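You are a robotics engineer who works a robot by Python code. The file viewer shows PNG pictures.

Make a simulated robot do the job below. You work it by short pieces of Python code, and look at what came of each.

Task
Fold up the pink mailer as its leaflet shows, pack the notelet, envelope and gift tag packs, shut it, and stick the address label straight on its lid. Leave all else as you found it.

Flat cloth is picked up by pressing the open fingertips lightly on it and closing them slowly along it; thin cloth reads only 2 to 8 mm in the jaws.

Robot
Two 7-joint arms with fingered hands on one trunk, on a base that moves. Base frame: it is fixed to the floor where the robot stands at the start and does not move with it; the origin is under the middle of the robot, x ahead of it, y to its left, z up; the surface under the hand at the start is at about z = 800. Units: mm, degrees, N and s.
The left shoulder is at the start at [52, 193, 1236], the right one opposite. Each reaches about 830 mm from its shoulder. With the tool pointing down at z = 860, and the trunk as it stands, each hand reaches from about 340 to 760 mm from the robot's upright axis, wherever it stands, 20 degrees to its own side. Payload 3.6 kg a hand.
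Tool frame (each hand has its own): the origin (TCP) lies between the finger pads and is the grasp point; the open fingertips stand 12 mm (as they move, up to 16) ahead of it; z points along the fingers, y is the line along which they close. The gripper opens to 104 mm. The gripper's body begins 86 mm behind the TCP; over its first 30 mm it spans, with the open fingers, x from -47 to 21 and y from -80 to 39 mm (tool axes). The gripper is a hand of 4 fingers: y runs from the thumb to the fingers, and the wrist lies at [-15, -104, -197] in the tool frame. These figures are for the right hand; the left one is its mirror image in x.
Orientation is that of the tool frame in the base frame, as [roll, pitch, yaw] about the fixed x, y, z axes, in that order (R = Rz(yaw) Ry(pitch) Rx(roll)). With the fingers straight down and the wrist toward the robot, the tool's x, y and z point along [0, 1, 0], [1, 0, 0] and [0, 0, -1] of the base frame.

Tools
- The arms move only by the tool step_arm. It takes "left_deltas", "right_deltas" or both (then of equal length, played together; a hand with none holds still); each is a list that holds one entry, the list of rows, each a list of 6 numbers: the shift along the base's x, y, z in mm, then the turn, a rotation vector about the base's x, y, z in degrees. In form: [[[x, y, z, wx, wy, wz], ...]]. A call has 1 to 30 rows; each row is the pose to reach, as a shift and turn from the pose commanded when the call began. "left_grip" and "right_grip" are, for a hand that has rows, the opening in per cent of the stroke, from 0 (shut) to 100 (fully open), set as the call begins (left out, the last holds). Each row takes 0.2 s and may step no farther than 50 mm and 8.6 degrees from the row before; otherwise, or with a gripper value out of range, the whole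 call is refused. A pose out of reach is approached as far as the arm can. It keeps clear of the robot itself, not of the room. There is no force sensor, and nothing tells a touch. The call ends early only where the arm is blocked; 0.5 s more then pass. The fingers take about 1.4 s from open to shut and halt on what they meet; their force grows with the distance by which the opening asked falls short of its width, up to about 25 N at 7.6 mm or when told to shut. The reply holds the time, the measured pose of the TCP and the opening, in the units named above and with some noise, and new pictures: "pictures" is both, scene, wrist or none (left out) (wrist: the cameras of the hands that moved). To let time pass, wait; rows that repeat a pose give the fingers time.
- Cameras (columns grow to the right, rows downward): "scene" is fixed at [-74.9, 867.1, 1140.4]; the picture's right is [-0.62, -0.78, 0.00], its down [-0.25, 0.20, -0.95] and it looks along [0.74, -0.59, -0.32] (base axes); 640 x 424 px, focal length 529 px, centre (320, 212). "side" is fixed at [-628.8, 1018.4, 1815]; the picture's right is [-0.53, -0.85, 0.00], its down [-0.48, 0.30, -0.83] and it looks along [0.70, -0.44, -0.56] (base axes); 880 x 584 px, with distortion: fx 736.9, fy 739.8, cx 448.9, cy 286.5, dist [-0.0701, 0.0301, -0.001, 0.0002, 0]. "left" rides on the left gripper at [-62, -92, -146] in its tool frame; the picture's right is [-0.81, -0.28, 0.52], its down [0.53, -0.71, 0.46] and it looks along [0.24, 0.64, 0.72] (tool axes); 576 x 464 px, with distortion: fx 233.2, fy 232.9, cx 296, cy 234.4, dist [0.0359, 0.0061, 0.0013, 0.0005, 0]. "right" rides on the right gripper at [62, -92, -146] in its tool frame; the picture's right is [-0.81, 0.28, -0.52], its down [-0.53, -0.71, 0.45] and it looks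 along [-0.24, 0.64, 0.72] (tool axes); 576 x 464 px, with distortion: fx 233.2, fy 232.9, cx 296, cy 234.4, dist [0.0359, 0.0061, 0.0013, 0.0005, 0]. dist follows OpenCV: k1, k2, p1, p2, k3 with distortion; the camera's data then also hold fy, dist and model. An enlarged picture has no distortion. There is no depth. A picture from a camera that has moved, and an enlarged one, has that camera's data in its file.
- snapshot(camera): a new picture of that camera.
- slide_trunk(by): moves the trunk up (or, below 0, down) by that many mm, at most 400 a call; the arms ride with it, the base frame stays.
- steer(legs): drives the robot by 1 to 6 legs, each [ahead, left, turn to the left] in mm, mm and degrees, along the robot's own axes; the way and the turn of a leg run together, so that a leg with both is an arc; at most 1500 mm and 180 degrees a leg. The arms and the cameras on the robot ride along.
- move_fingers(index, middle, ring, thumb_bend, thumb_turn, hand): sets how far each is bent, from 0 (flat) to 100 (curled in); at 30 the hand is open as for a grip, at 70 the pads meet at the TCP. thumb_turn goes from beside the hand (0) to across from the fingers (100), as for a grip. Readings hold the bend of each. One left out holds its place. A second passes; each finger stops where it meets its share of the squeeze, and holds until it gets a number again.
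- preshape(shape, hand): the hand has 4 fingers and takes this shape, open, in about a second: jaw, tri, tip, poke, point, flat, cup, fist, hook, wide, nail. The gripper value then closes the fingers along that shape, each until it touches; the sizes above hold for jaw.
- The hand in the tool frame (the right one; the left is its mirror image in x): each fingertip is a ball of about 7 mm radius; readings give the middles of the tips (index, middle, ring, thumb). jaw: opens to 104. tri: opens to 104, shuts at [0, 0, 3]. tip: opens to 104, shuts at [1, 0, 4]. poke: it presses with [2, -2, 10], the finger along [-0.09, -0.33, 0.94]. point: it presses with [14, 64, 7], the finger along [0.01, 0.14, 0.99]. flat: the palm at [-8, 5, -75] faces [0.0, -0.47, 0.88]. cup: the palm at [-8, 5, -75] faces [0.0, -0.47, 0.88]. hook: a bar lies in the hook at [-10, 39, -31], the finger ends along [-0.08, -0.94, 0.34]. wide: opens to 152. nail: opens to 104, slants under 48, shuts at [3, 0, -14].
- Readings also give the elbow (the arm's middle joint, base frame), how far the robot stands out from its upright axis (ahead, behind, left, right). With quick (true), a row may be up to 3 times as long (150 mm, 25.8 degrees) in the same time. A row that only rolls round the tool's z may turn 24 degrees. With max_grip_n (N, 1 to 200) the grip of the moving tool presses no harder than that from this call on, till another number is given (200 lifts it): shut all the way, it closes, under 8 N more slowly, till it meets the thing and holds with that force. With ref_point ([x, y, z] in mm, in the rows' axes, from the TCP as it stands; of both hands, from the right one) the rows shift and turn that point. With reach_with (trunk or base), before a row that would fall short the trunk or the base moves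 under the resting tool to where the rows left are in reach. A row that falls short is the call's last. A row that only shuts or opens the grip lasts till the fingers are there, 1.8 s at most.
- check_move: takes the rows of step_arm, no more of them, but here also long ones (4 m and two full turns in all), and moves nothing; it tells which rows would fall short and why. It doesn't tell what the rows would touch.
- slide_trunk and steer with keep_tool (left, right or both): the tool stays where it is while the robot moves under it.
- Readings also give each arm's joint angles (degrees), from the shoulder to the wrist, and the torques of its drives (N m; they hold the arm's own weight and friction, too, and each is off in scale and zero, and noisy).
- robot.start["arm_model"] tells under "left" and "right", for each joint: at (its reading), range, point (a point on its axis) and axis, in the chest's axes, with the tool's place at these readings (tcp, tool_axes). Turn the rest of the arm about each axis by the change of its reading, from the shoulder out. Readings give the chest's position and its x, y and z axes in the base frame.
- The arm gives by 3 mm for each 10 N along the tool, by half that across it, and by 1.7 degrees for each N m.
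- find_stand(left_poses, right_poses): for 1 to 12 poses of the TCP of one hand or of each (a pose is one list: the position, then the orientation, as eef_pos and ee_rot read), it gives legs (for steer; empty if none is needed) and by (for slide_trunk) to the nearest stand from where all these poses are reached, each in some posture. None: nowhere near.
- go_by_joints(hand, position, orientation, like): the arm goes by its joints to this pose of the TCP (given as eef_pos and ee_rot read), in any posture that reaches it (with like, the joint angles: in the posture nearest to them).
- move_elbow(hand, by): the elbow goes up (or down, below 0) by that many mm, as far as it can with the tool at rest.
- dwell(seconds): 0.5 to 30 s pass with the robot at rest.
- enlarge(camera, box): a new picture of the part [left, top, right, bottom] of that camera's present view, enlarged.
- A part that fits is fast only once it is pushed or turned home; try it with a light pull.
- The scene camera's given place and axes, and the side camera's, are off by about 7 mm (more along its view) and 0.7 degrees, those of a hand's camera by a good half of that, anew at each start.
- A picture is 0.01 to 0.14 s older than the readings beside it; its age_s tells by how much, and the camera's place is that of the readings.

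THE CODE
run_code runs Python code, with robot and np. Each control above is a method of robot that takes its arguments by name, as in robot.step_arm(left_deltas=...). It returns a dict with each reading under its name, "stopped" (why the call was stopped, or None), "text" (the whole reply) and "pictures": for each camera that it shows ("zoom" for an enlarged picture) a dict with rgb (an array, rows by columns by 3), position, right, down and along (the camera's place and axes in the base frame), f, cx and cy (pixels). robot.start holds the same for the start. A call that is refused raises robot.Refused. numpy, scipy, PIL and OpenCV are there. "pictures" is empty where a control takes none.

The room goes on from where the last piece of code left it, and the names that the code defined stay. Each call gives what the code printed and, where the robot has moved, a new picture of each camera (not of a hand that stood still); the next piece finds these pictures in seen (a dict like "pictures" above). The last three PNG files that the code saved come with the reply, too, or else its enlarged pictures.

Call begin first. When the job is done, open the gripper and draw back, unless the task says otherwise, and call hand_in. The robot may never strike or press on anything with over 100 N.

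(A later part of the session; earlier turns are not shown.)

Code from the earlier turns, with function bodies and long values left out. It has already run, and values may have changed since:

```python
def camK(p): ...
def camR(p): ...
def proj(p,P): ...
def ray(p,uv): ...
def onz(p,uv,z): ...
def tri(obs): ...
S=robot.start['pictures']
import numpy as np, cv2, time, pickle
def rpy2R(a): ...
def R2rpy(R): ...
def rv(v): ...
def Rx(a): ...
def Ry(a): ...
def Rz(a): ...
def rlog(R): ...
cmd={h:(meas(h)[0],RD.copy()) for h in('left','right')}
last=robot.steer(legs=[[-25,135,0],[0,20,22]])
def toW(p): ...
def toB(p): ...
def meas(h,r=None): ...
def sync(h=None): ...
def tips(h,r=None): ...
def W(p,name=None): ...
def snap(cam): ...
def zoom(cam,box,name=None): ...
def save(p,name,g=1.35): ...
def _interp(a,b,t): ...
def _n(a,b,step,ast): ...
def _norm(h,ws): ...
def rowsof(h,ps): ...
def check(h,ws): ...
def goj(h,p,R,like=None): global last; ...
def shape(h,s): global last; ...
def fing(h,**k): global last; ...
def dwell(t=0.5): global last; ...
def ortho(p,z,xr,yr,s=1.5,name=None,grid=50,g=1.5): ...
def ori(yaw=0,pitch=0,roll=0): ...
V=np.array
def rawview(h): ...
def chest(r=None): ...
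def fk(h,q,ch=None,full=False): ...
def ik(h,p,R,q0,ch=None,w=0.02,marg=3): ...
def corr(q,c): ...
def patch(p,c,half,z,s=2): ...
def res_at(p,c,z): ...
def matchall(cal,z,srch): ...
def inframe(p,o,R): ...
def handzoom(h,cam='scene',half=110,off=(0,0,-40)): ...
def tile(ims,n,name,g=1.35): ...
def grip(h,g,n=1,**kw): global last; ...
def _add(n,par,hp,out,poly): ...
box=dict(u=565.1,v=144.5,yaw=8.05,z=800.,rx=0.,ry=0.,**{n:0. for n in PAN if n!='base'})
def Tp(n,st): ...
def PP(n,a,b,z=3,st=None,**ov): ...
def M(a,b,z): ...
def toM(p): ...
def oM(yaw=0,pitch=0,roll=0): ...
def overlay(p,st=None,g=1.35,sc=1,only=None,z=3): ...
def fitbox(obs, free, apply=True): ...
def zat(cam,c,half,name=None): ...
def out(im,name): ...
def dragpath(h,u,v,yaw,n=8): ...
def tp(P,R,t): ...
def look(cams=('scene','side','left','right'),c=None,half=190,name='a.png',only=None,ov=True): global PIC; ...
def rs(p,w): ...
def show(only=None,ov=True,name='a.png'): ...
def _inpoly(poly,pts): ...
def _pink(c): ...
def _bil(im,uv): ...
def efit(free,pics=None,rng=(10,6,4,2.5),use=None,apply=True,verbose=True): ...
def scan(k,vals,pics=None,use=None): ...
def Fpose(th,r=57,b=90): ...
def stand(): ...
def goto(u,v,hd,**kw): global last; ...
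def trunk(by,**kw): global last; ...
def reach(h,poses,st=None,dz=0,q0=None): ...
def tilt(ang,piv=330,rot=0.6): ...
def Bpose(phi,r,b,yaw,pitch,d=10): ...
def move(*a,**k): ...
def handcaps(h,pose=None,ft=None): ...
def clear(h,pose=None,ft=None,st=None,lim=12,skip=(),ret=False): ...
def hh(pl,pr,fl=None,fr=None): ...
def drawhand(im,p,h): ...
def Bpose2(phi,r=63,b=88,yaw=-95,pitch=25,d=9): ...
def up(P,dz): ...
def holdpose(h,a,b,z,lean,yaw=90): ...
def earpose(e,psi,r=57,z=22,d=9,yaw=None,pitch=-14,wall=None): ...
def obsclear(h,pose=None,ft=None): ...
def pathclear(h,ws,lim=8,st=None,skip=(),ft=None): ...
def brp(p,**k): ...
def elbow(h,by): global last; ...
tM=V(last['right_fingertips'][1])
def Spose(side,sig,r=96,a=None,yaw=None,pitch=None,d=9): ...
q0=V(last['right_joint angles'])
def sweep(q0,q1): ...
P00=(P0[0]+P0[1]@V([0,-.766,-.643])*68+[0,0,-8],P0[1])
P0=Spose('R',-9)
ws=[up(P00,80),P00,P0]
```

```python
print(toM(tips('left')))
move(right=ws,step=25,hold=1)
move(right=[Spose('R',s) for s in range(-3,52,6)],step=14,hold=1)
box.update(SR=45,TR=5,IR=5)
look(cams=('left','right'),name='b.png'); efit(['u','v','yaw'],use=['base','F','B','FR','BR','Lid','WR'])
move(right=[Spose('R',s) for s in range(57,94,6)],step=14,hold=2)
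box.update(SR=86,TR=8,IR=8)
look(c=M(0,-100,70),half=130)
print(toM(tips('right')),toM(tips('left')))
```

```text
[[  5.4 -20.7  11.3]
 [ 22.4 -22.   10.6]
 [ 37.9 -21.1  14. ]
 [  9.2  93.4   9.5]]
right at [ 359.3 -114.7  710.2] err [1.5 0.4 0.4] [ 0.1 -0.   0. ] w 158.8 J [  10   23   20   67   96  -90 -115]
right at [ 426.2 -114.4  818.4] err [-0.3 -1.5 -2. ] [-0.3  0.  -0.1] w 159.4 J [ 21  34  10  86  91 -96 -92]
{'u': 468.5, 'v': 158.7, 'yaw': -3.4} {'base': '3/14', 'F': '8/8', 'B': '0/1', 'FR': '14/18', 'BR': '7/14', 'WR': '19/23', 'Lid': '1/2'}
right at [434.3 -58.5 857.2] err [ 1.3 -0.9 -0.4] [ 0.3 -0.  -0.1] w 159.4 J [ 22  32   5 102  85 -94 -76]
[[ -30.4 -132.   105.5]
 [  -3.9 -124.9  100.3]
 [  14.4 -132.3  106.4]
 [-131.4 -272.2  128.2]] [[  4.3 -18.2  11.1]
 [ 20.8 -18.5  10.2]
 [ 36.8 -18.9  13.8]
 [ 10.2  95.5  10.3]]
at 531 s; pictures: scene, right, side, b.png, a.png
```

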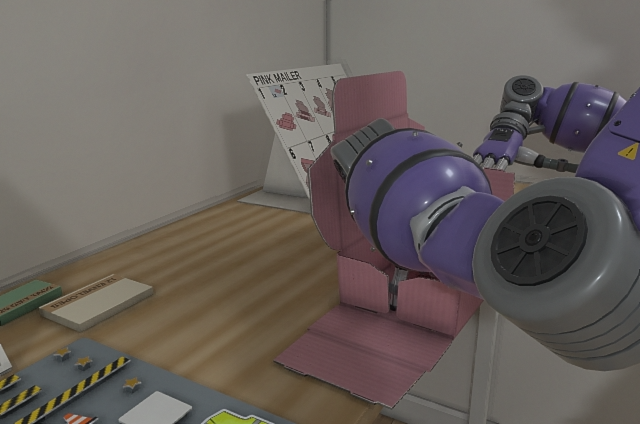

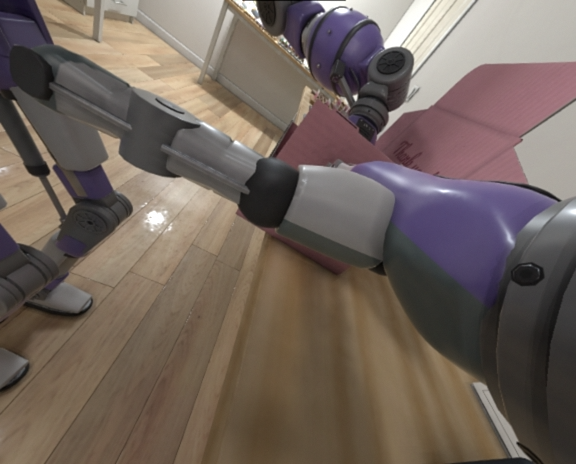

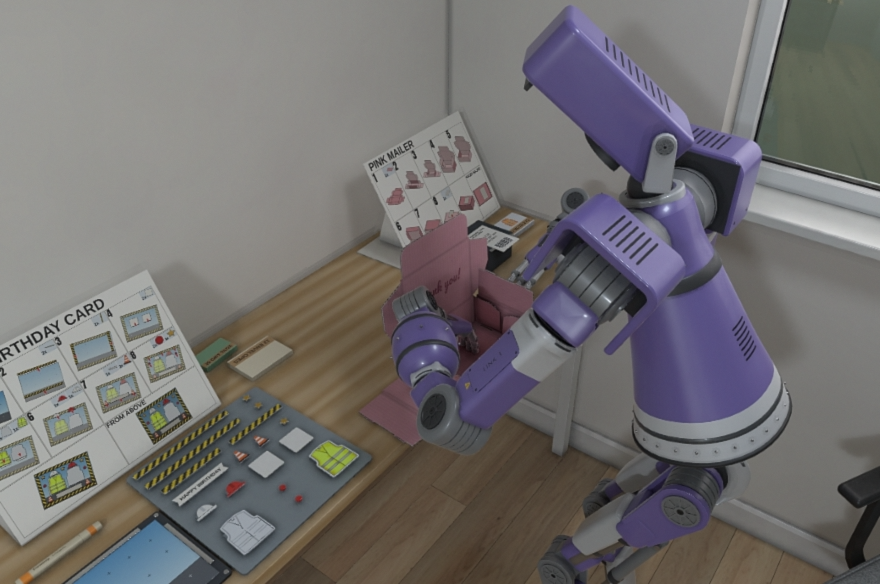

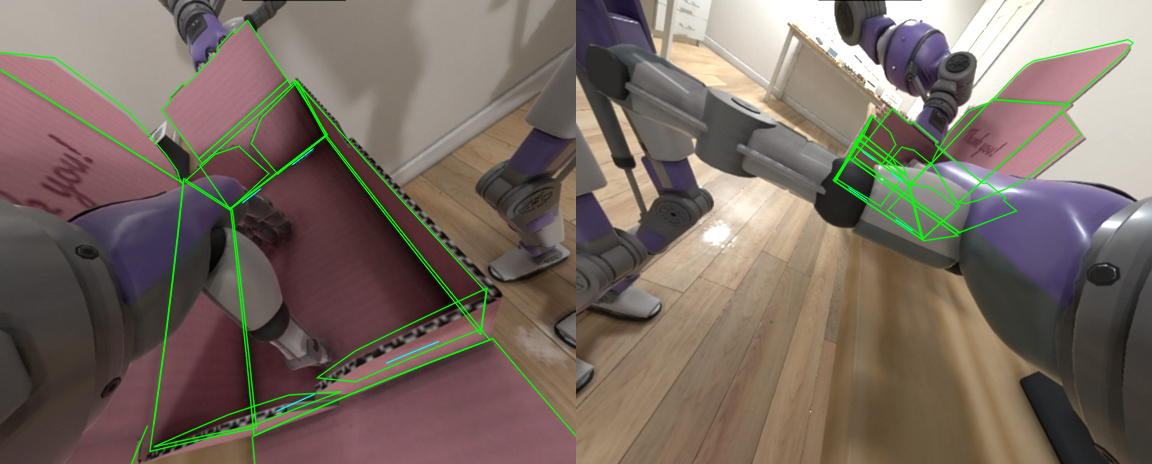

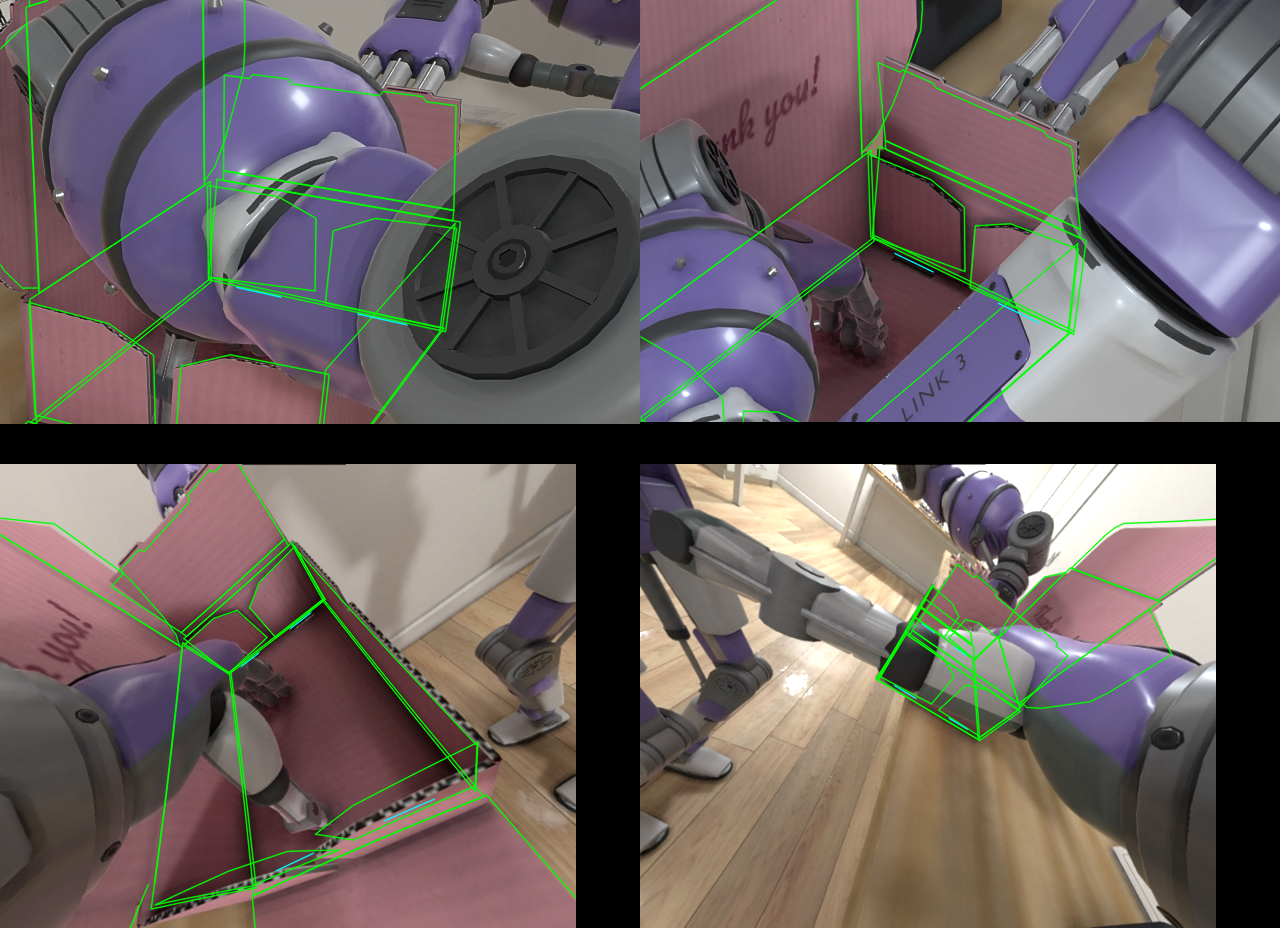

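```python
box.update(u=467.8,v=161.9,yaw=-3.9,B=84)
PIC={'z':zat('left',M(0,-115,65),95),'left':snap('left'),'side':zat('side',M(20,-60,70),110),'scene':zat('scene',M(20,0,110),170)}
efit(['u','v','yaw'],use=['base','IL','SL'],rng=(4,2.5))
efit(['B','Lid','F','SR','IR','BR','FR'],rng=(6,4,2.5)); show()
save(PIC['z'],'b.png',1.8)
```

```text
{'u': 468.2, 'v': 163.5, 'yaw': -3.9} {'base': '49/69', 'SL': '16/16'}
{'B': 85.3, 'Lid': 0.4, 'F': 88.6, 'SR': 89.5, 'IR': -3.1, 'BR': 88.4, 'FR': 91.9} {'base': '45/64', 'FR': '44/52', 'BR': '46/64', 'SR': '0/2', 'TR': '3/4', 'IR': '59/74', 'WR': '16/23', 'F': '9/9', 'FL': '18/23', 'SL': '15/15', 'B': '0/2', 'Lid': '1/1', 'Tuck': '12/12', 'BL': '16/22', 'WL': '13/15'}
at 534 s; pictures: a.png, b.png
```

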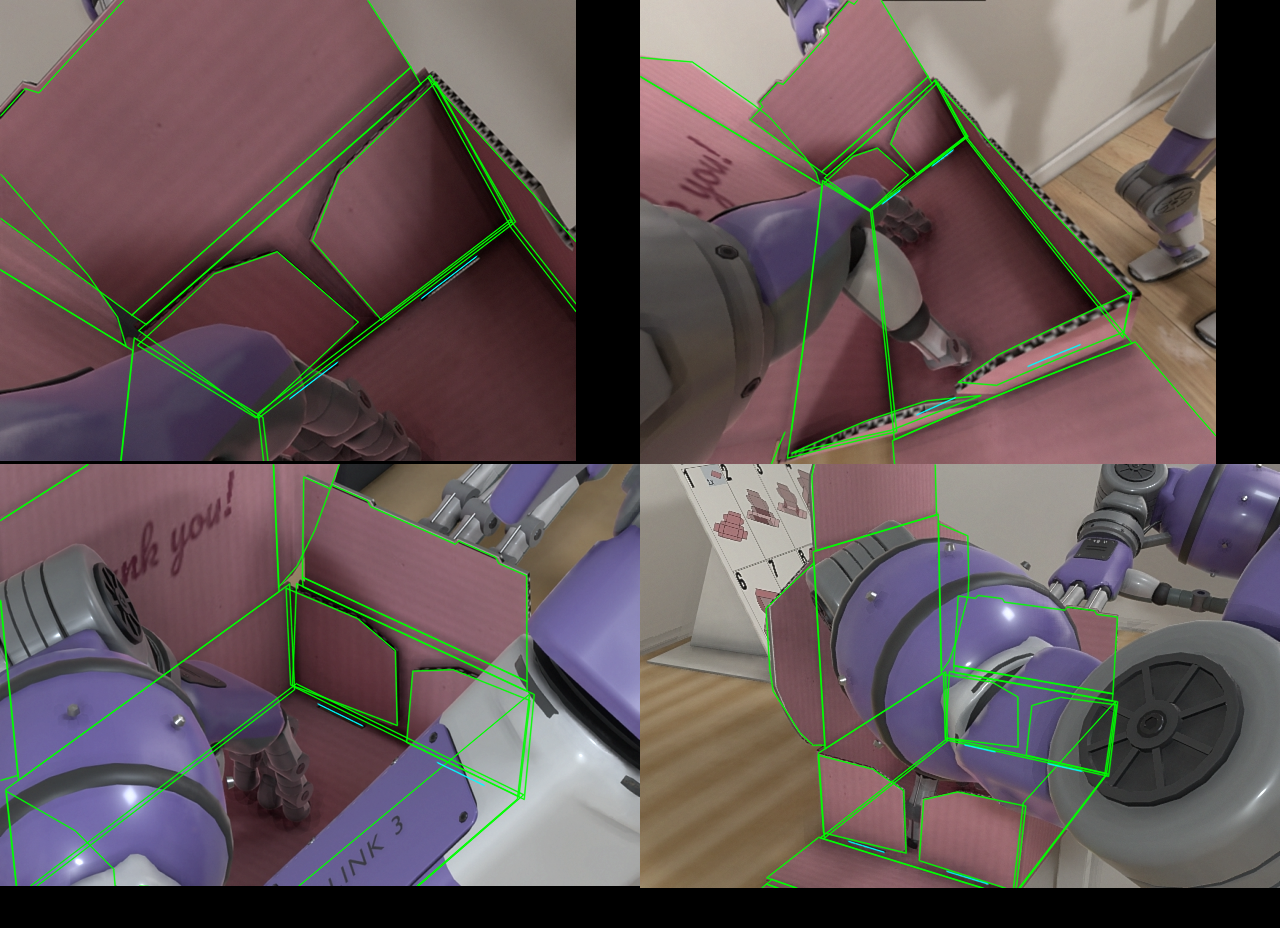

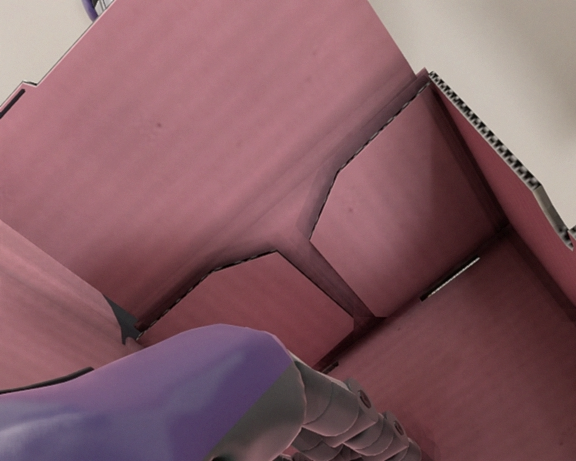

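```python
move(right=[Spose('R',s) for s in(80,70,60,50)]+[Spose('R',45,r=120,d=45)],step=20)
move(right=(M(-10,-235,150),oM(90,25)),left=holdpose('left',8,45,30,0),lg=60)
shape('right','jaw'); grip('right',56,max_grip_n=200)
move(left=holdpose('left',8,60,30,0),hold=2)
move(left=holdpose('left',8,60,4,0),step=8,hold=1)
box.update(SR=60,TR=0,IR=0)
look(c=M(0,-100,70),half=140); efit(['u','v','yaw'],use=['base','IL','SL'],rng=(4,2.5)); scan('SR',range(50,75,5),use=['SR','IR']);efit(['B','SR','IR']);show()
def jawft(h,w):
    s=1 if h=='right' else -1; y=w/2+7
    return V([[6*s,y,4],[-11*s,y,4],[-27.5*s,y+1,.5],[0,-y,3]])
def rollst(side,phi,S=90):
    T=min(phi*.55,90); return {'S'+side:S,'T'+side:T,'I'+side:phi-T}
def rollpose(side,phi,S=90,a=-6,r=52):
    s=1 if side=='L' else -1
    f=toM(PP('I'+side,a,s*(196+r),-7.5,**rollst(side,phi,S)))
    if phi<=90:
        pitch=np.interp(phi,[0,90],[28,20]); w=58
        return tp(M(*f),oM(-s*90,pitch),[0,w/2+7,4]),w
    t=V([a,s*128,np.interp(phi,[90,120,150,180],[60,50,32,20])]); d=f-t
    pitch=np.degrees(np.arctan2(d[2],abs(d[1]))); w=np.linalg.norm(d)-14
    return tp(M(*(f+t)/2),oM(-s*90,pitch),[0,0,3.5]),w
for phi,S_ in((0,52),(0,90),(45,90),(70,90),(90,90),(105,90),(120,90),(150,90),(170,90),(180,90)):
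    P,w=rollpose('R',phi,S_); print(phi,S_,round(w),toM(P[0]),clear('right',P,jawft('right',w),dict(box,**rollst('R',phi,S_)),lim=6),hh(None,P,None,jawft('right',w)))
```

```text
right at [ 413.  -157.   804.9] err [-0.7  1.2  1.8] [ 0.1 -0.1 -0.2] w 159.3 J [ 20  36  12  78  94 -97 -99]
left at [479.9 205.6 834.8] err [ 0.7 -2.3  1.3] [ 0.1 -0.2  0.2] w 63.1 J [ 48  32 -43 102  69 -75 -50]
right at [441.5 -69.9 949.5] err [-0.9  0.4 -0.5] [-0.1 -0.3 -0.2] w 159.4 J [ 26  38   9 103 102 -97 -70]
right jaw [30.0, 28.0, 25.0, 29.0, 93.0] [[5.7, 58.5, 3.7], [-10.6, 62.4, 3.6], [-27.4, 66.3, -2.4], [6.0, -60.7, 1.8]]
right grip 56 w 59.8 [48.0, 47.0, 47.0, 46.0, 100.0] [[6.0, 36.1, 3.8], [-10.8, 37.1, 4.1], [-26.9, 37.8, 0.5], [-1.0, -37.7, 3.0]]
left at [480.  221.2 833.3] err [-0.2 -1.7 -0.2] [ 0.1 -0.2  0.2] w 63.1 J [ 48  34 -42 102  71 -75 -52]
left at [480.8 220.2 814.3] err [ 0.6 -2.6  6.8] [-0.1 -0.4 -0.1] w 62.4 J [ 46  33 -42  99  70 -73 -54]
{'u': 467.7, 'v': 162.9, 'yaw': -4.1} {'base': '32/44', 'SL': '14/14', 'IL': '1/1'}
SR [(66, 64.8), (62, 64.9), (53, 64.6), (39, 65.3)]
{'B': 84.2, 'SR': 65.4, 'IR': -1.1} {'base': '33/45', 'B': '0/1', 'Lid': '1/1', 'FL': '46/58', 'BL': '28/38', 'SL': '13/14', 'WL': '7/8', 'IR': '58/62', 'FR': '9/26', 'BR': '18/36', 'SR': '5/8', 'TR': '2/3', 'WR': '22/39', 'F': '6/6', 'Tuck': '23/25', 'IL': '1/1'}
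0 52 58 [  -6.2 -239.    84.7] IR-r2:-8 IR-r3:-7 IR-m3:-7 IR-m2:-5 IR-i2:-4 IR-i3:-3 ('m1', 'm2', 197)
0 90 58 [  -6.2 -161.4  117.5] IR-m2:-5 IR-m3:-4 IR-i3:1 IR-r3:1 IR-r2:2 ('palm', 'm3', 134)
45 90 58 [  -6.2 -119.9  110.3] IR-m3:0 IR-i3:1 IR-r3:3 ('palm', 'm2', 91)
70 90 58 [  -6.2 -103.6   93.8] IR-m3:0 IR-i3:1 IR-r3:4 ('palm', 'm2', 68)
90 90 58 [ -6.2 -96.7  76.7] IR-m3:0 IR-i3:1 SR-t3:2 IR-r3:4 ('palm', 'm2', 57)
105 90 55 [ -6.1 -95.   66.2] SR-t3:0 IR-m3:0 IR-i3:0 IR-r3:4 ('m1', 'm2', 48)
120 90 51 [ -6.1 -95.8  56.7] SR-t3:0 IR-m3:0 IR-i3:0 IR-r3:3 ('m1', 'm2', 43)
150 90 36 [  -6.  -103.1   35.6] SR-t3:0 IR-m3:0 IR-i3:0 IR-r3:3 FR-t3:6 ('m1', 'm1', 45)
170 90 20 [  -6.  -110.8   26.6] SR-t3:0 IR-m3:0 IR-i3:0 IR-r3:2 FR-t3:6 ('m1', 'm1', 54)
180 90 11 [  -6.  -115.5   23.4] SR-t3:0 IR-i3:0 IR-m3:0 FR-i3:2 IR-r3:2 IR-i2:5 FR-t3:6 IR-r2:6 ('m1', 'm1', 64)
at 544 s; pictures: scene, right, left, side, a.png
```

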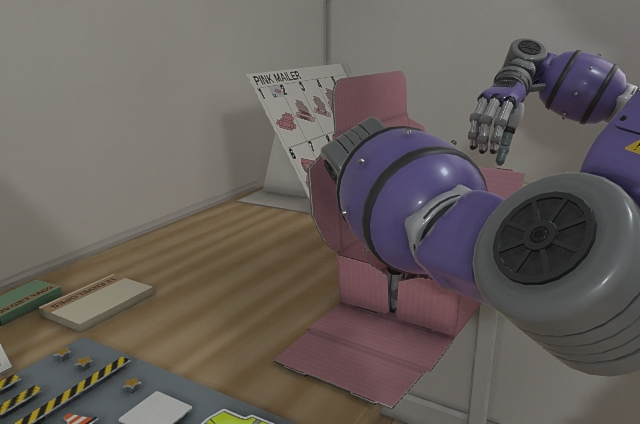

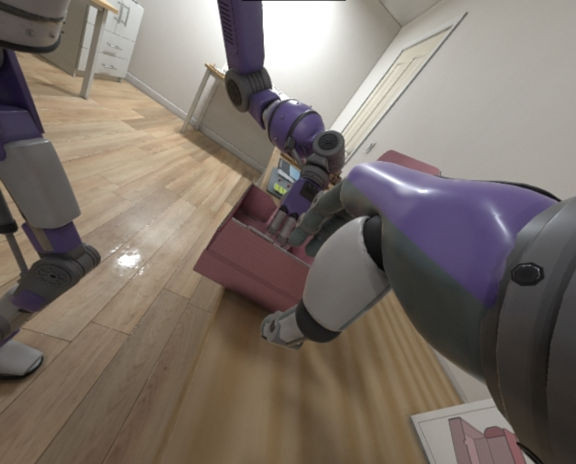

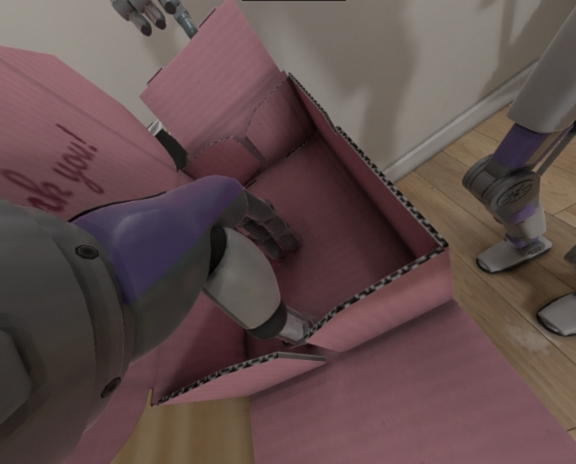

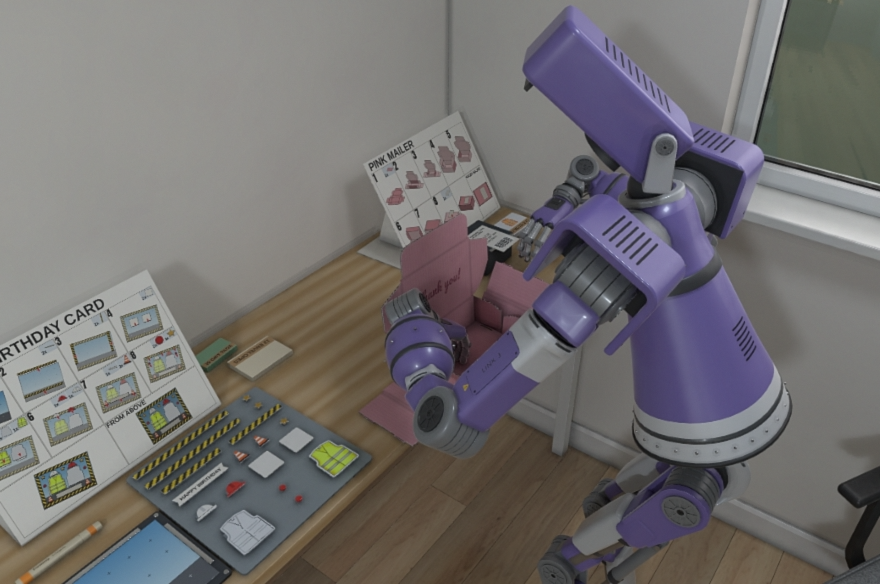

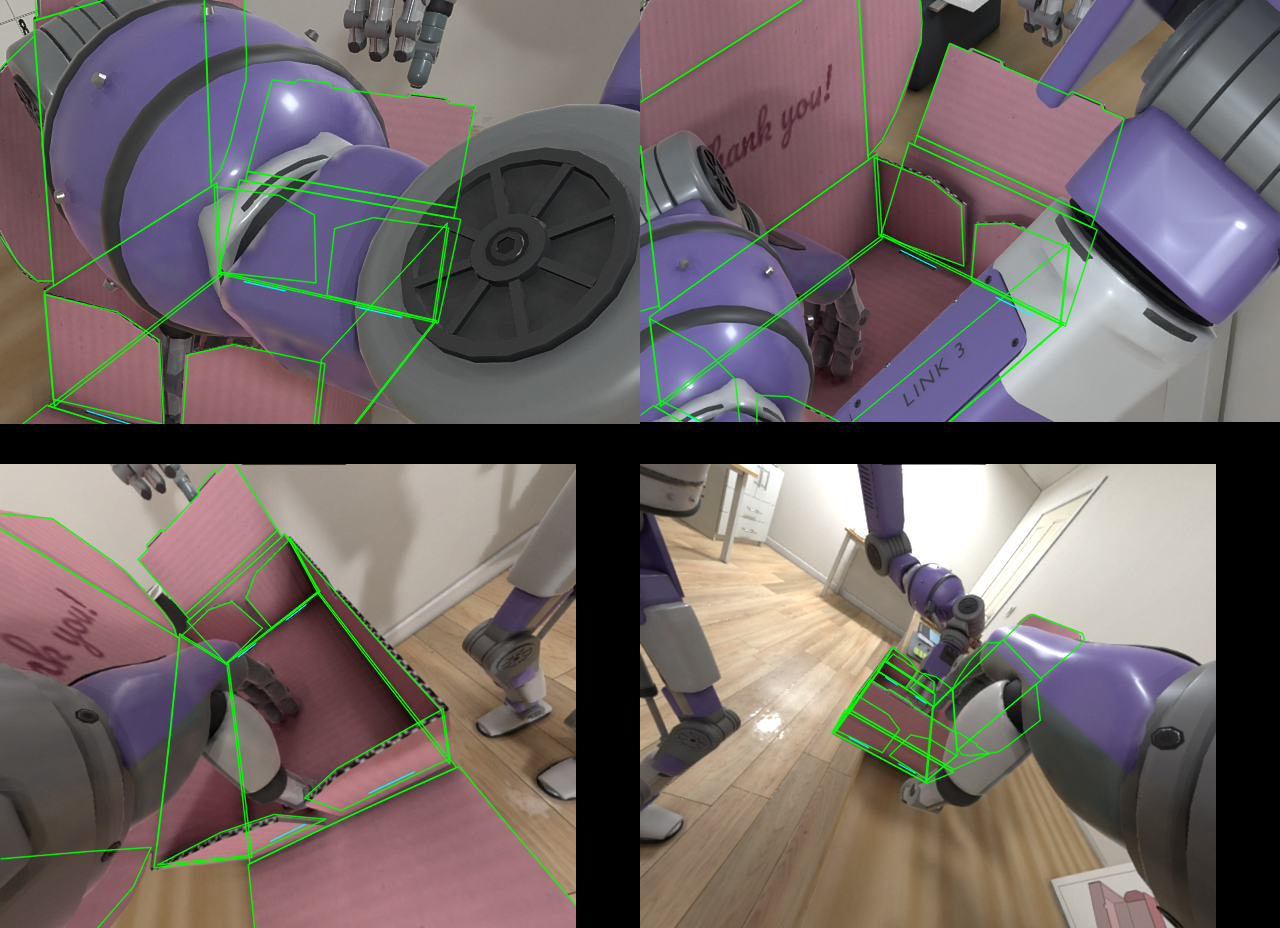

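```python
tf=V([6,36,4.]);Rn=oM(90,20)
ws=[tp(M(0,-215,195),Rn,tf),tp(M(115,-200,190),Rn,tf),tp(M(115,-148,172),Rn,tf)]
print(pathclear('right',ws,15));reach('right',ws)
move(right=ws,hold=1)
move(right=tp(M(79,-148,172),Rn,tf),step=6,hold=2)
move(right=[tp(M(105,-150,172),Rn,tf),tp(M(105,-215,195),Rn,tf),tp(M(-6,-235,170),oM(90,28),tf)],step=25,hold=1)
box['B']=89
look(c=M(0,-60,100),half=160); efit(['B','Lid','SR','IR','F']);show()
```

```text
('WR-i2:11 WR-i3:13', {'disp': 94, 'label': 90})
right tcp [455.8 -87.1 986.4] err 0.0 [ 34  42   7 103 102 -99 -64] elbow [ 192.6 -244.4 1023.2] wrist [ 459.  -253.4 1136.1]
right tcp [571.6 -80.3 981.4] err 0.0 [  59   34   -7   74   92 -102  -73] elbow [ 299.7 -205.4 1051.2] wrist [ 574.8 -246.6 1131.1]
right tcp [575.3 -28.5 963.4] err 0.0 [ 57  29 -10  78  89 -97 -70] elbow [ 300.5 -183.4 1033.4] wrist [ 578.5 -194.7 1113.1]
right at [572.4 -29.1 963.7] err [-2.9 -0.6  0.3] [ 0.2 -0.1 -0. ] w 59.2 J [ 57  31 -11  79  91 -96 -69]
right at [537.1 -25.8 963.8] err [-2.3  0.1  0.4] [ 0.3 -0.  -0.1] w 59.5 J [ 49  33  -8  90  93 -95 -66]
right at [ 447.8 -107.6  955.2] err [-0.7 -2.5 -1.4] [ 0.1 -0.  -0. ] w 59.5 J [  28   41   10   95  107 -100  -75]
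{'B': 92.1, 'Lid': 1.1, 'SR': 64.4, 'IR': 0.2, 'F': 89.6} {'Lid': '3/4', 'Tuck': '41/43', 'FL': '44/51', 'BL': '28/39', 'SL': '17/19', 'WL': '15/26', 'IR': '60/70', 'WR': '28/52', 'base': '27/30', 'B': '1/3', 'FR': '14/23', 'BR': '29/43', 'SR': '21/24', 'TR': '3/5'}
at 552 s; pictures: scene, right, side, a.png
```

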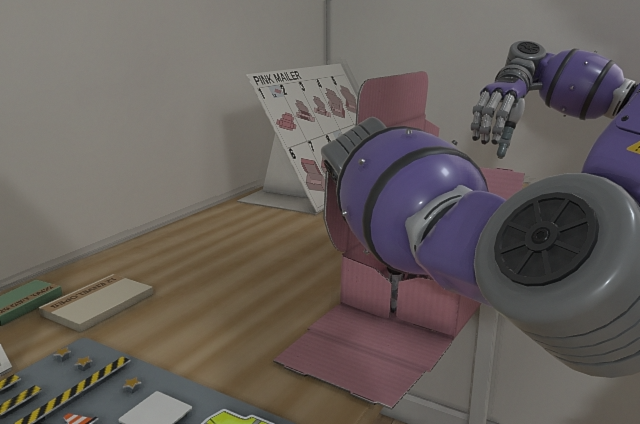

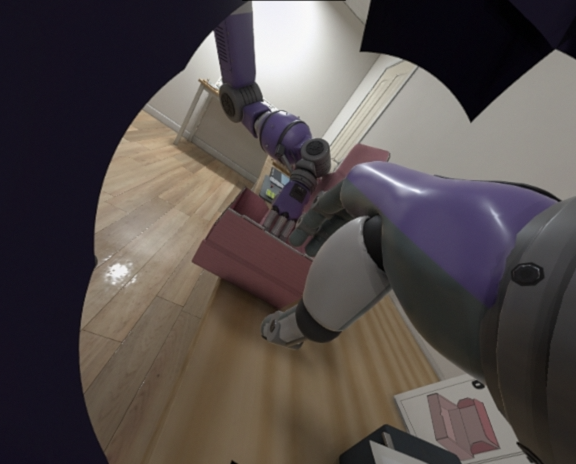

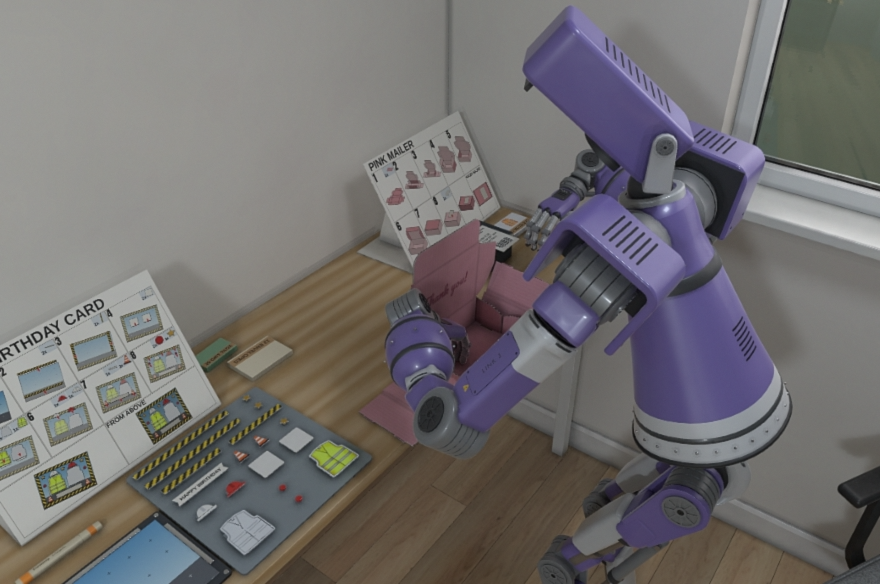

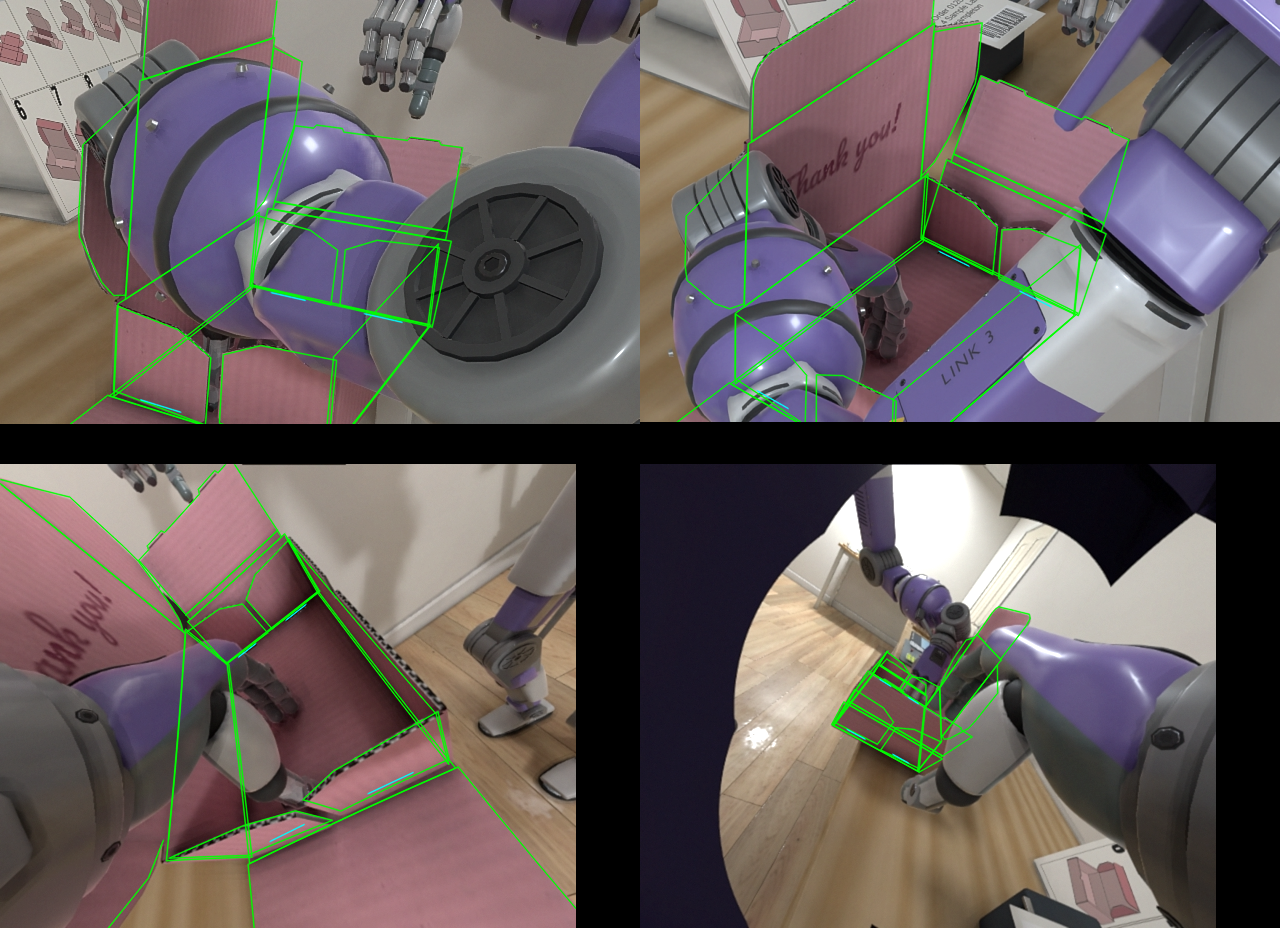

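```python
import inspect
look(ov=False)
print(meas('left'),meas('right'))
print(last['text'][:1500])
```

```text
(array([481. , 220.6, 814.6]), array([[ 1. , -0.1,  0. ],
       [-0.1, -1. , -0. ],
       [ 0. ,  0. , -1. ]])) (array([ 447.8, -107.6,  955.2]), array([[-1. ,  0.1,  0. ],
       [ 0.1,  0.9,  0.5],
       [ 0. ,  0.5, -0.9]]))
time_s: 552.2
left_eef_pos: [361.3, 386.6, 814.6]
left_ee_rot: [179.7, -0.5, 18.6]
left_width: 62.4
left_shape: jaw
left_bend: [46.0, 46.0, 46.0, 45.0, 100.0]
left_fingertips: [[-5.7, 38.6, 3.5], [10.7, 38.0, 3.7], [26.6, 39.1, -0.1], [-0.1, -39.6, 3.5]]
left_joint angles: [46.4, 33.2, -42.4, 99.6, 70.5, -72.7, -54.4]
left_joint torques: [5.78, 3.61, 0.62, 1.32, -1.11, -0.09, -0.09]
left_elbow: [64.4, 571.8, 1001.5]
right_eef_pos: [455.1, 70.4, 955.2]
right_ee_rot: [151.9, 0.0, -161.8]
right_width: 59.5
right_shape: jaw
right_bend: [48.0, 47.0, 47.0, 47.0, 100.0]
right_fingertips: [[6.0, 36.1, 3.8], [-10.8, 37.1, 4.1], [-26.9, 37.8, 0.5], [-1.0, -37.7, 3.0]]
right_joint angles: [28.4, 41.3, 10.5, 94.6, 107.4, -99.8, -75.0]
right_joint torques: [9.58, 8.53, 1.8, 7.33, 0.82, 0.21, -0.11]
right_elbow: [251.5, -157.4, 1012.7]
right joints allow a turn about the tool's z of: [210.0, -120.0]
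trunk travel left (down, up): [-466.0, 71.0]
robot x, y, heading: [10.5, 184.2, 20.3]
stands out: [468.0, 260.0, 425.0, 520.0]
chest position: [39.1, 193.9, 1246.4]
chest axes: [[0.8752, 0.3244, -0.3589], [-0.3476, 0.9376, 0.0], [0.3365, 0.1247, 0.9334]]
at 552 s; pictures: a.png
```

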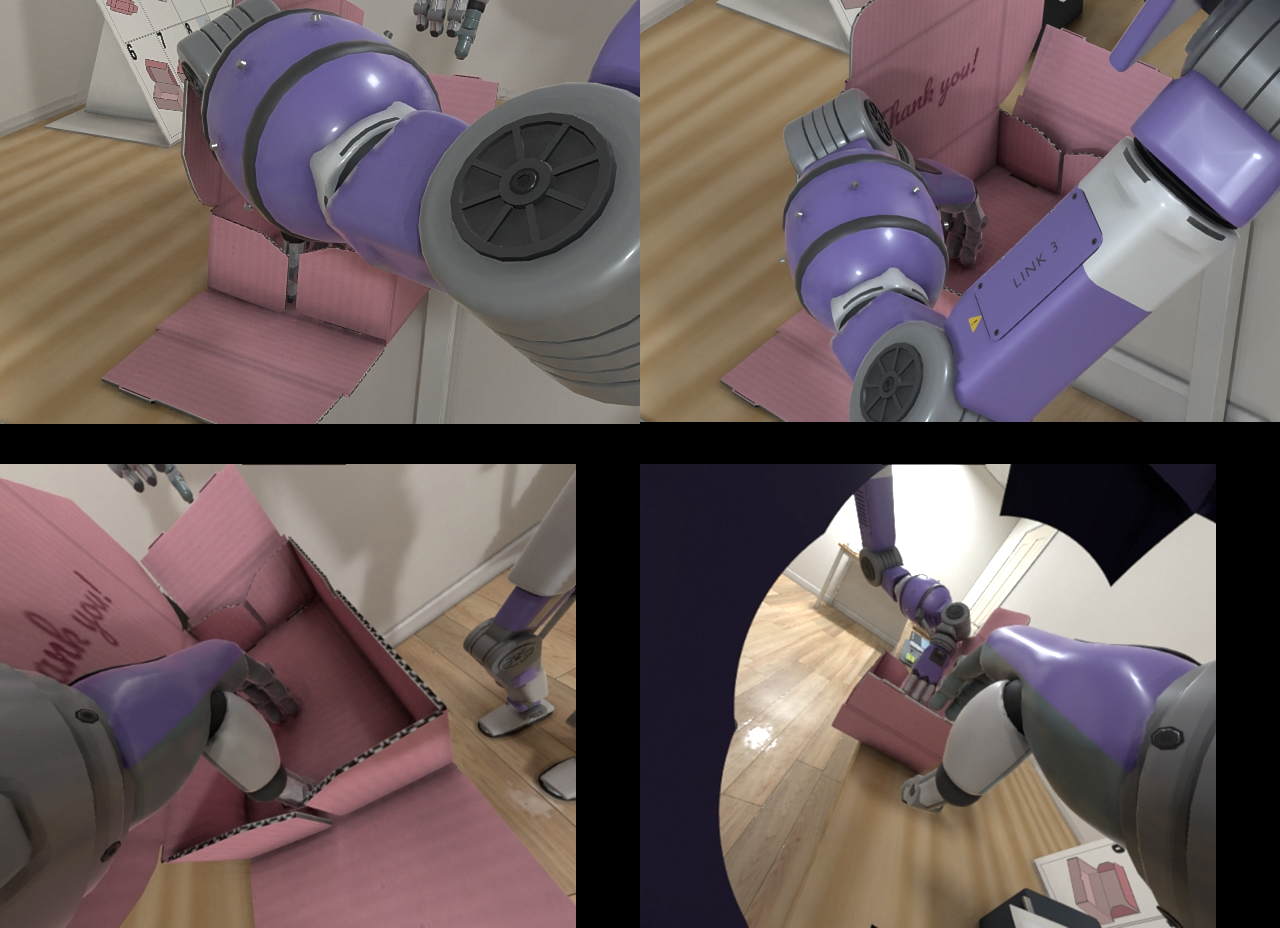

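```python
p0,w=rollpose('R',0,50)
print(toM(p0[0]), w)
ws=[p0]+[rollpose('R',0,S)[0] for S in (58,66,74,82,88)]
print(check(right=ws))
move(right=[p0],step=20)
move(right=ws[1:],step=8)
look(ov=True)
print(last['right_fingertips'])
```

```text
[  -6.2 -242.3   81.7] 58
Traceback (most recent call last):
  File "code70", line 4, in <module>
    print(check(right=ws))
          ~~~~~^^^^^^^^^^
TypeError: check() got an unexpected keyword argument 'right'
at 552 s; pictures: none, as the robot has not moved
```

```python
print(check('right',ws))
move(right=[p0],step=20)
move(right=ws[1:],step=8)
look(ov=True)
print(last['right_fingertips'])
```

```text
every row is in reach
right fingertips at the last pose, as now bent (base frame): [[401.0, 199.0, 930.0], [416.0, 205.0, 931.0], [432.0, 208.0, 934.0], [427.0, 138.0, 897.0]]
right at [443.3 -80.3 879.5] err [-1.  -2.  -2.2] [ 0.1 -0.  -0. ] w 59.5 J [ 24  36   6  91 101 -96 -84]
right at [450.   -9.8 916.5] err [ 0.4 -7.7 -0.6] [ 0.9 -0.3 -1. ] w 57.3 J [ 26  32   2 103  98 -90 -71]
[[6.0, 36.1, 3.8], [-11.9, 33.3, 3.8], [-26.7, 37.7, 1.5], [-0.5, -37.8, 2.9]]
at 557 s; pictures: scene, right, left, side, a.png
```

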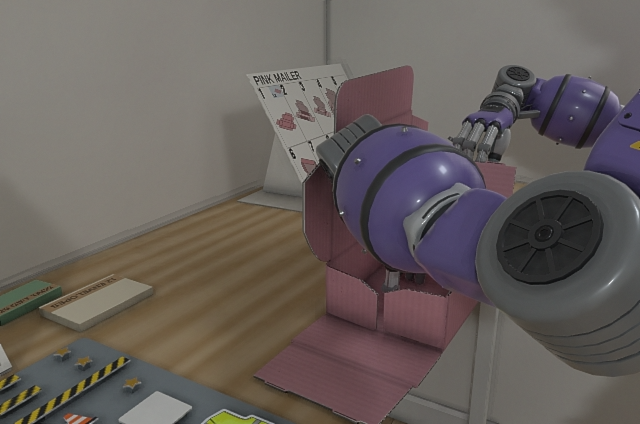

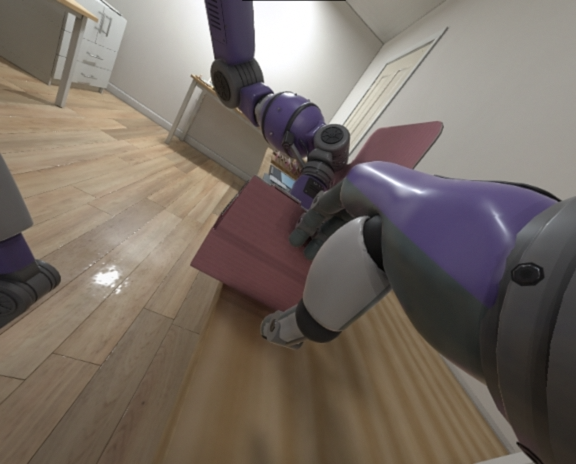

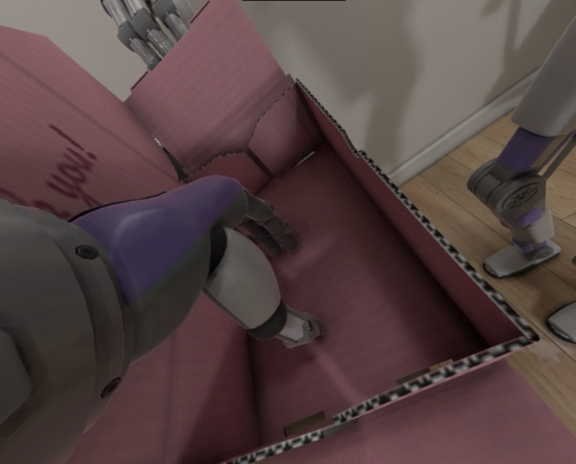

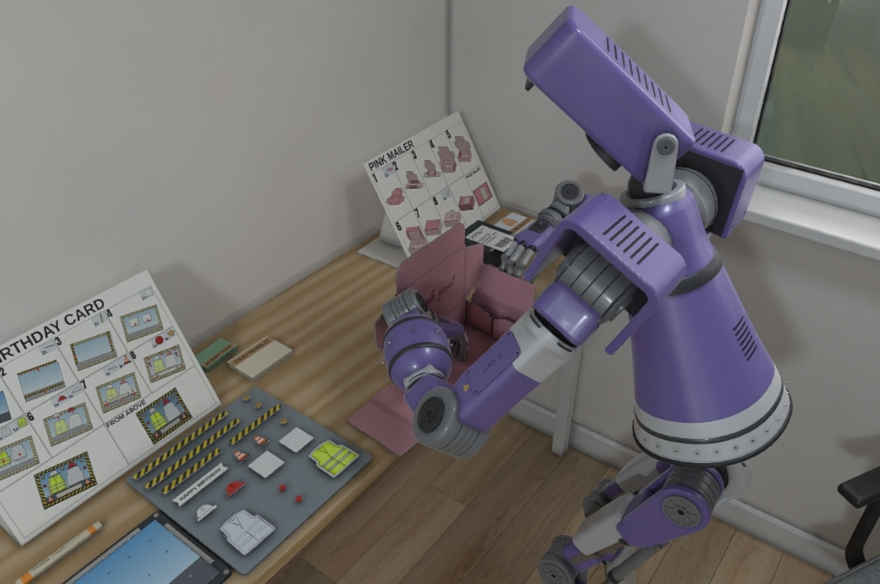

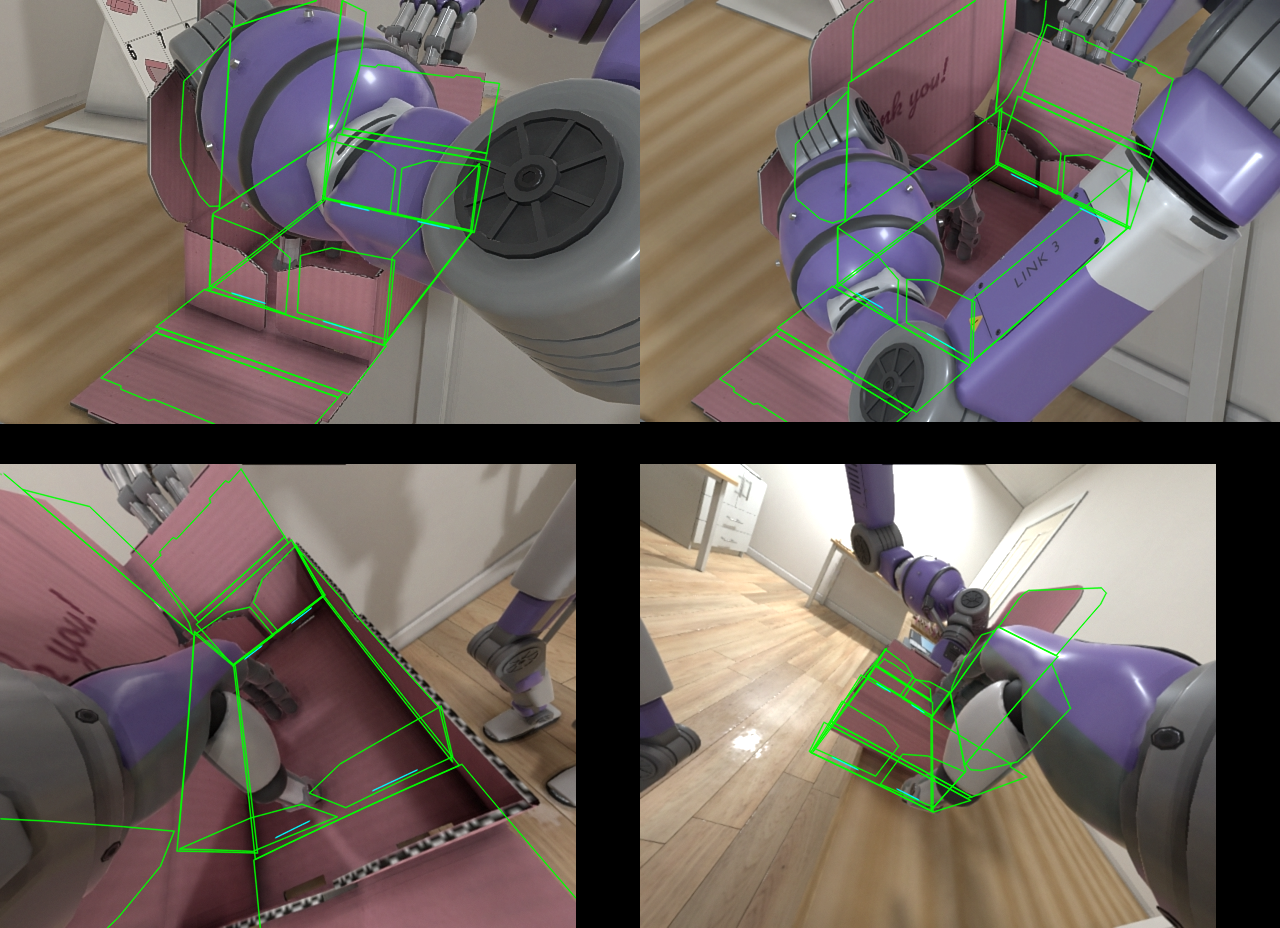

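```python
z1=zat('side',M(75,-120,110),70); z2=zat('scene',M(75,-120,110),70)
save(tile([z1['rgb'],z2['rgb']]),'b.png') if False else None
from PIL import Image
Image.fromarray(np.hstack([z1['rgb'][:420],z2['rgb'][:420]])).save('b.png')
p,R=meas('right')
move(right=[(p+V([-3,-40,-5]),R)],step=15)
look(ov=False)
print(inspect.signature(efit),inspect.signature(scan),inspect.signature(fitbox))
```

```text
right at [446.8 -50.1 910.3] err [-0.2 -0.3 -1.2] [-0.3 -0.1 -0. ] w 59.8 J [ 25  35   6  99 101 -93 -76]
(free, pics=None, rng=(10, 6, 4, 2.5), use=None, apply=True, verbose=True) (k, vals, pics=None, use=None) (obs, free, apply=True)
at 558 s; pictures: scene, right, left, side, b.png, a.png
```

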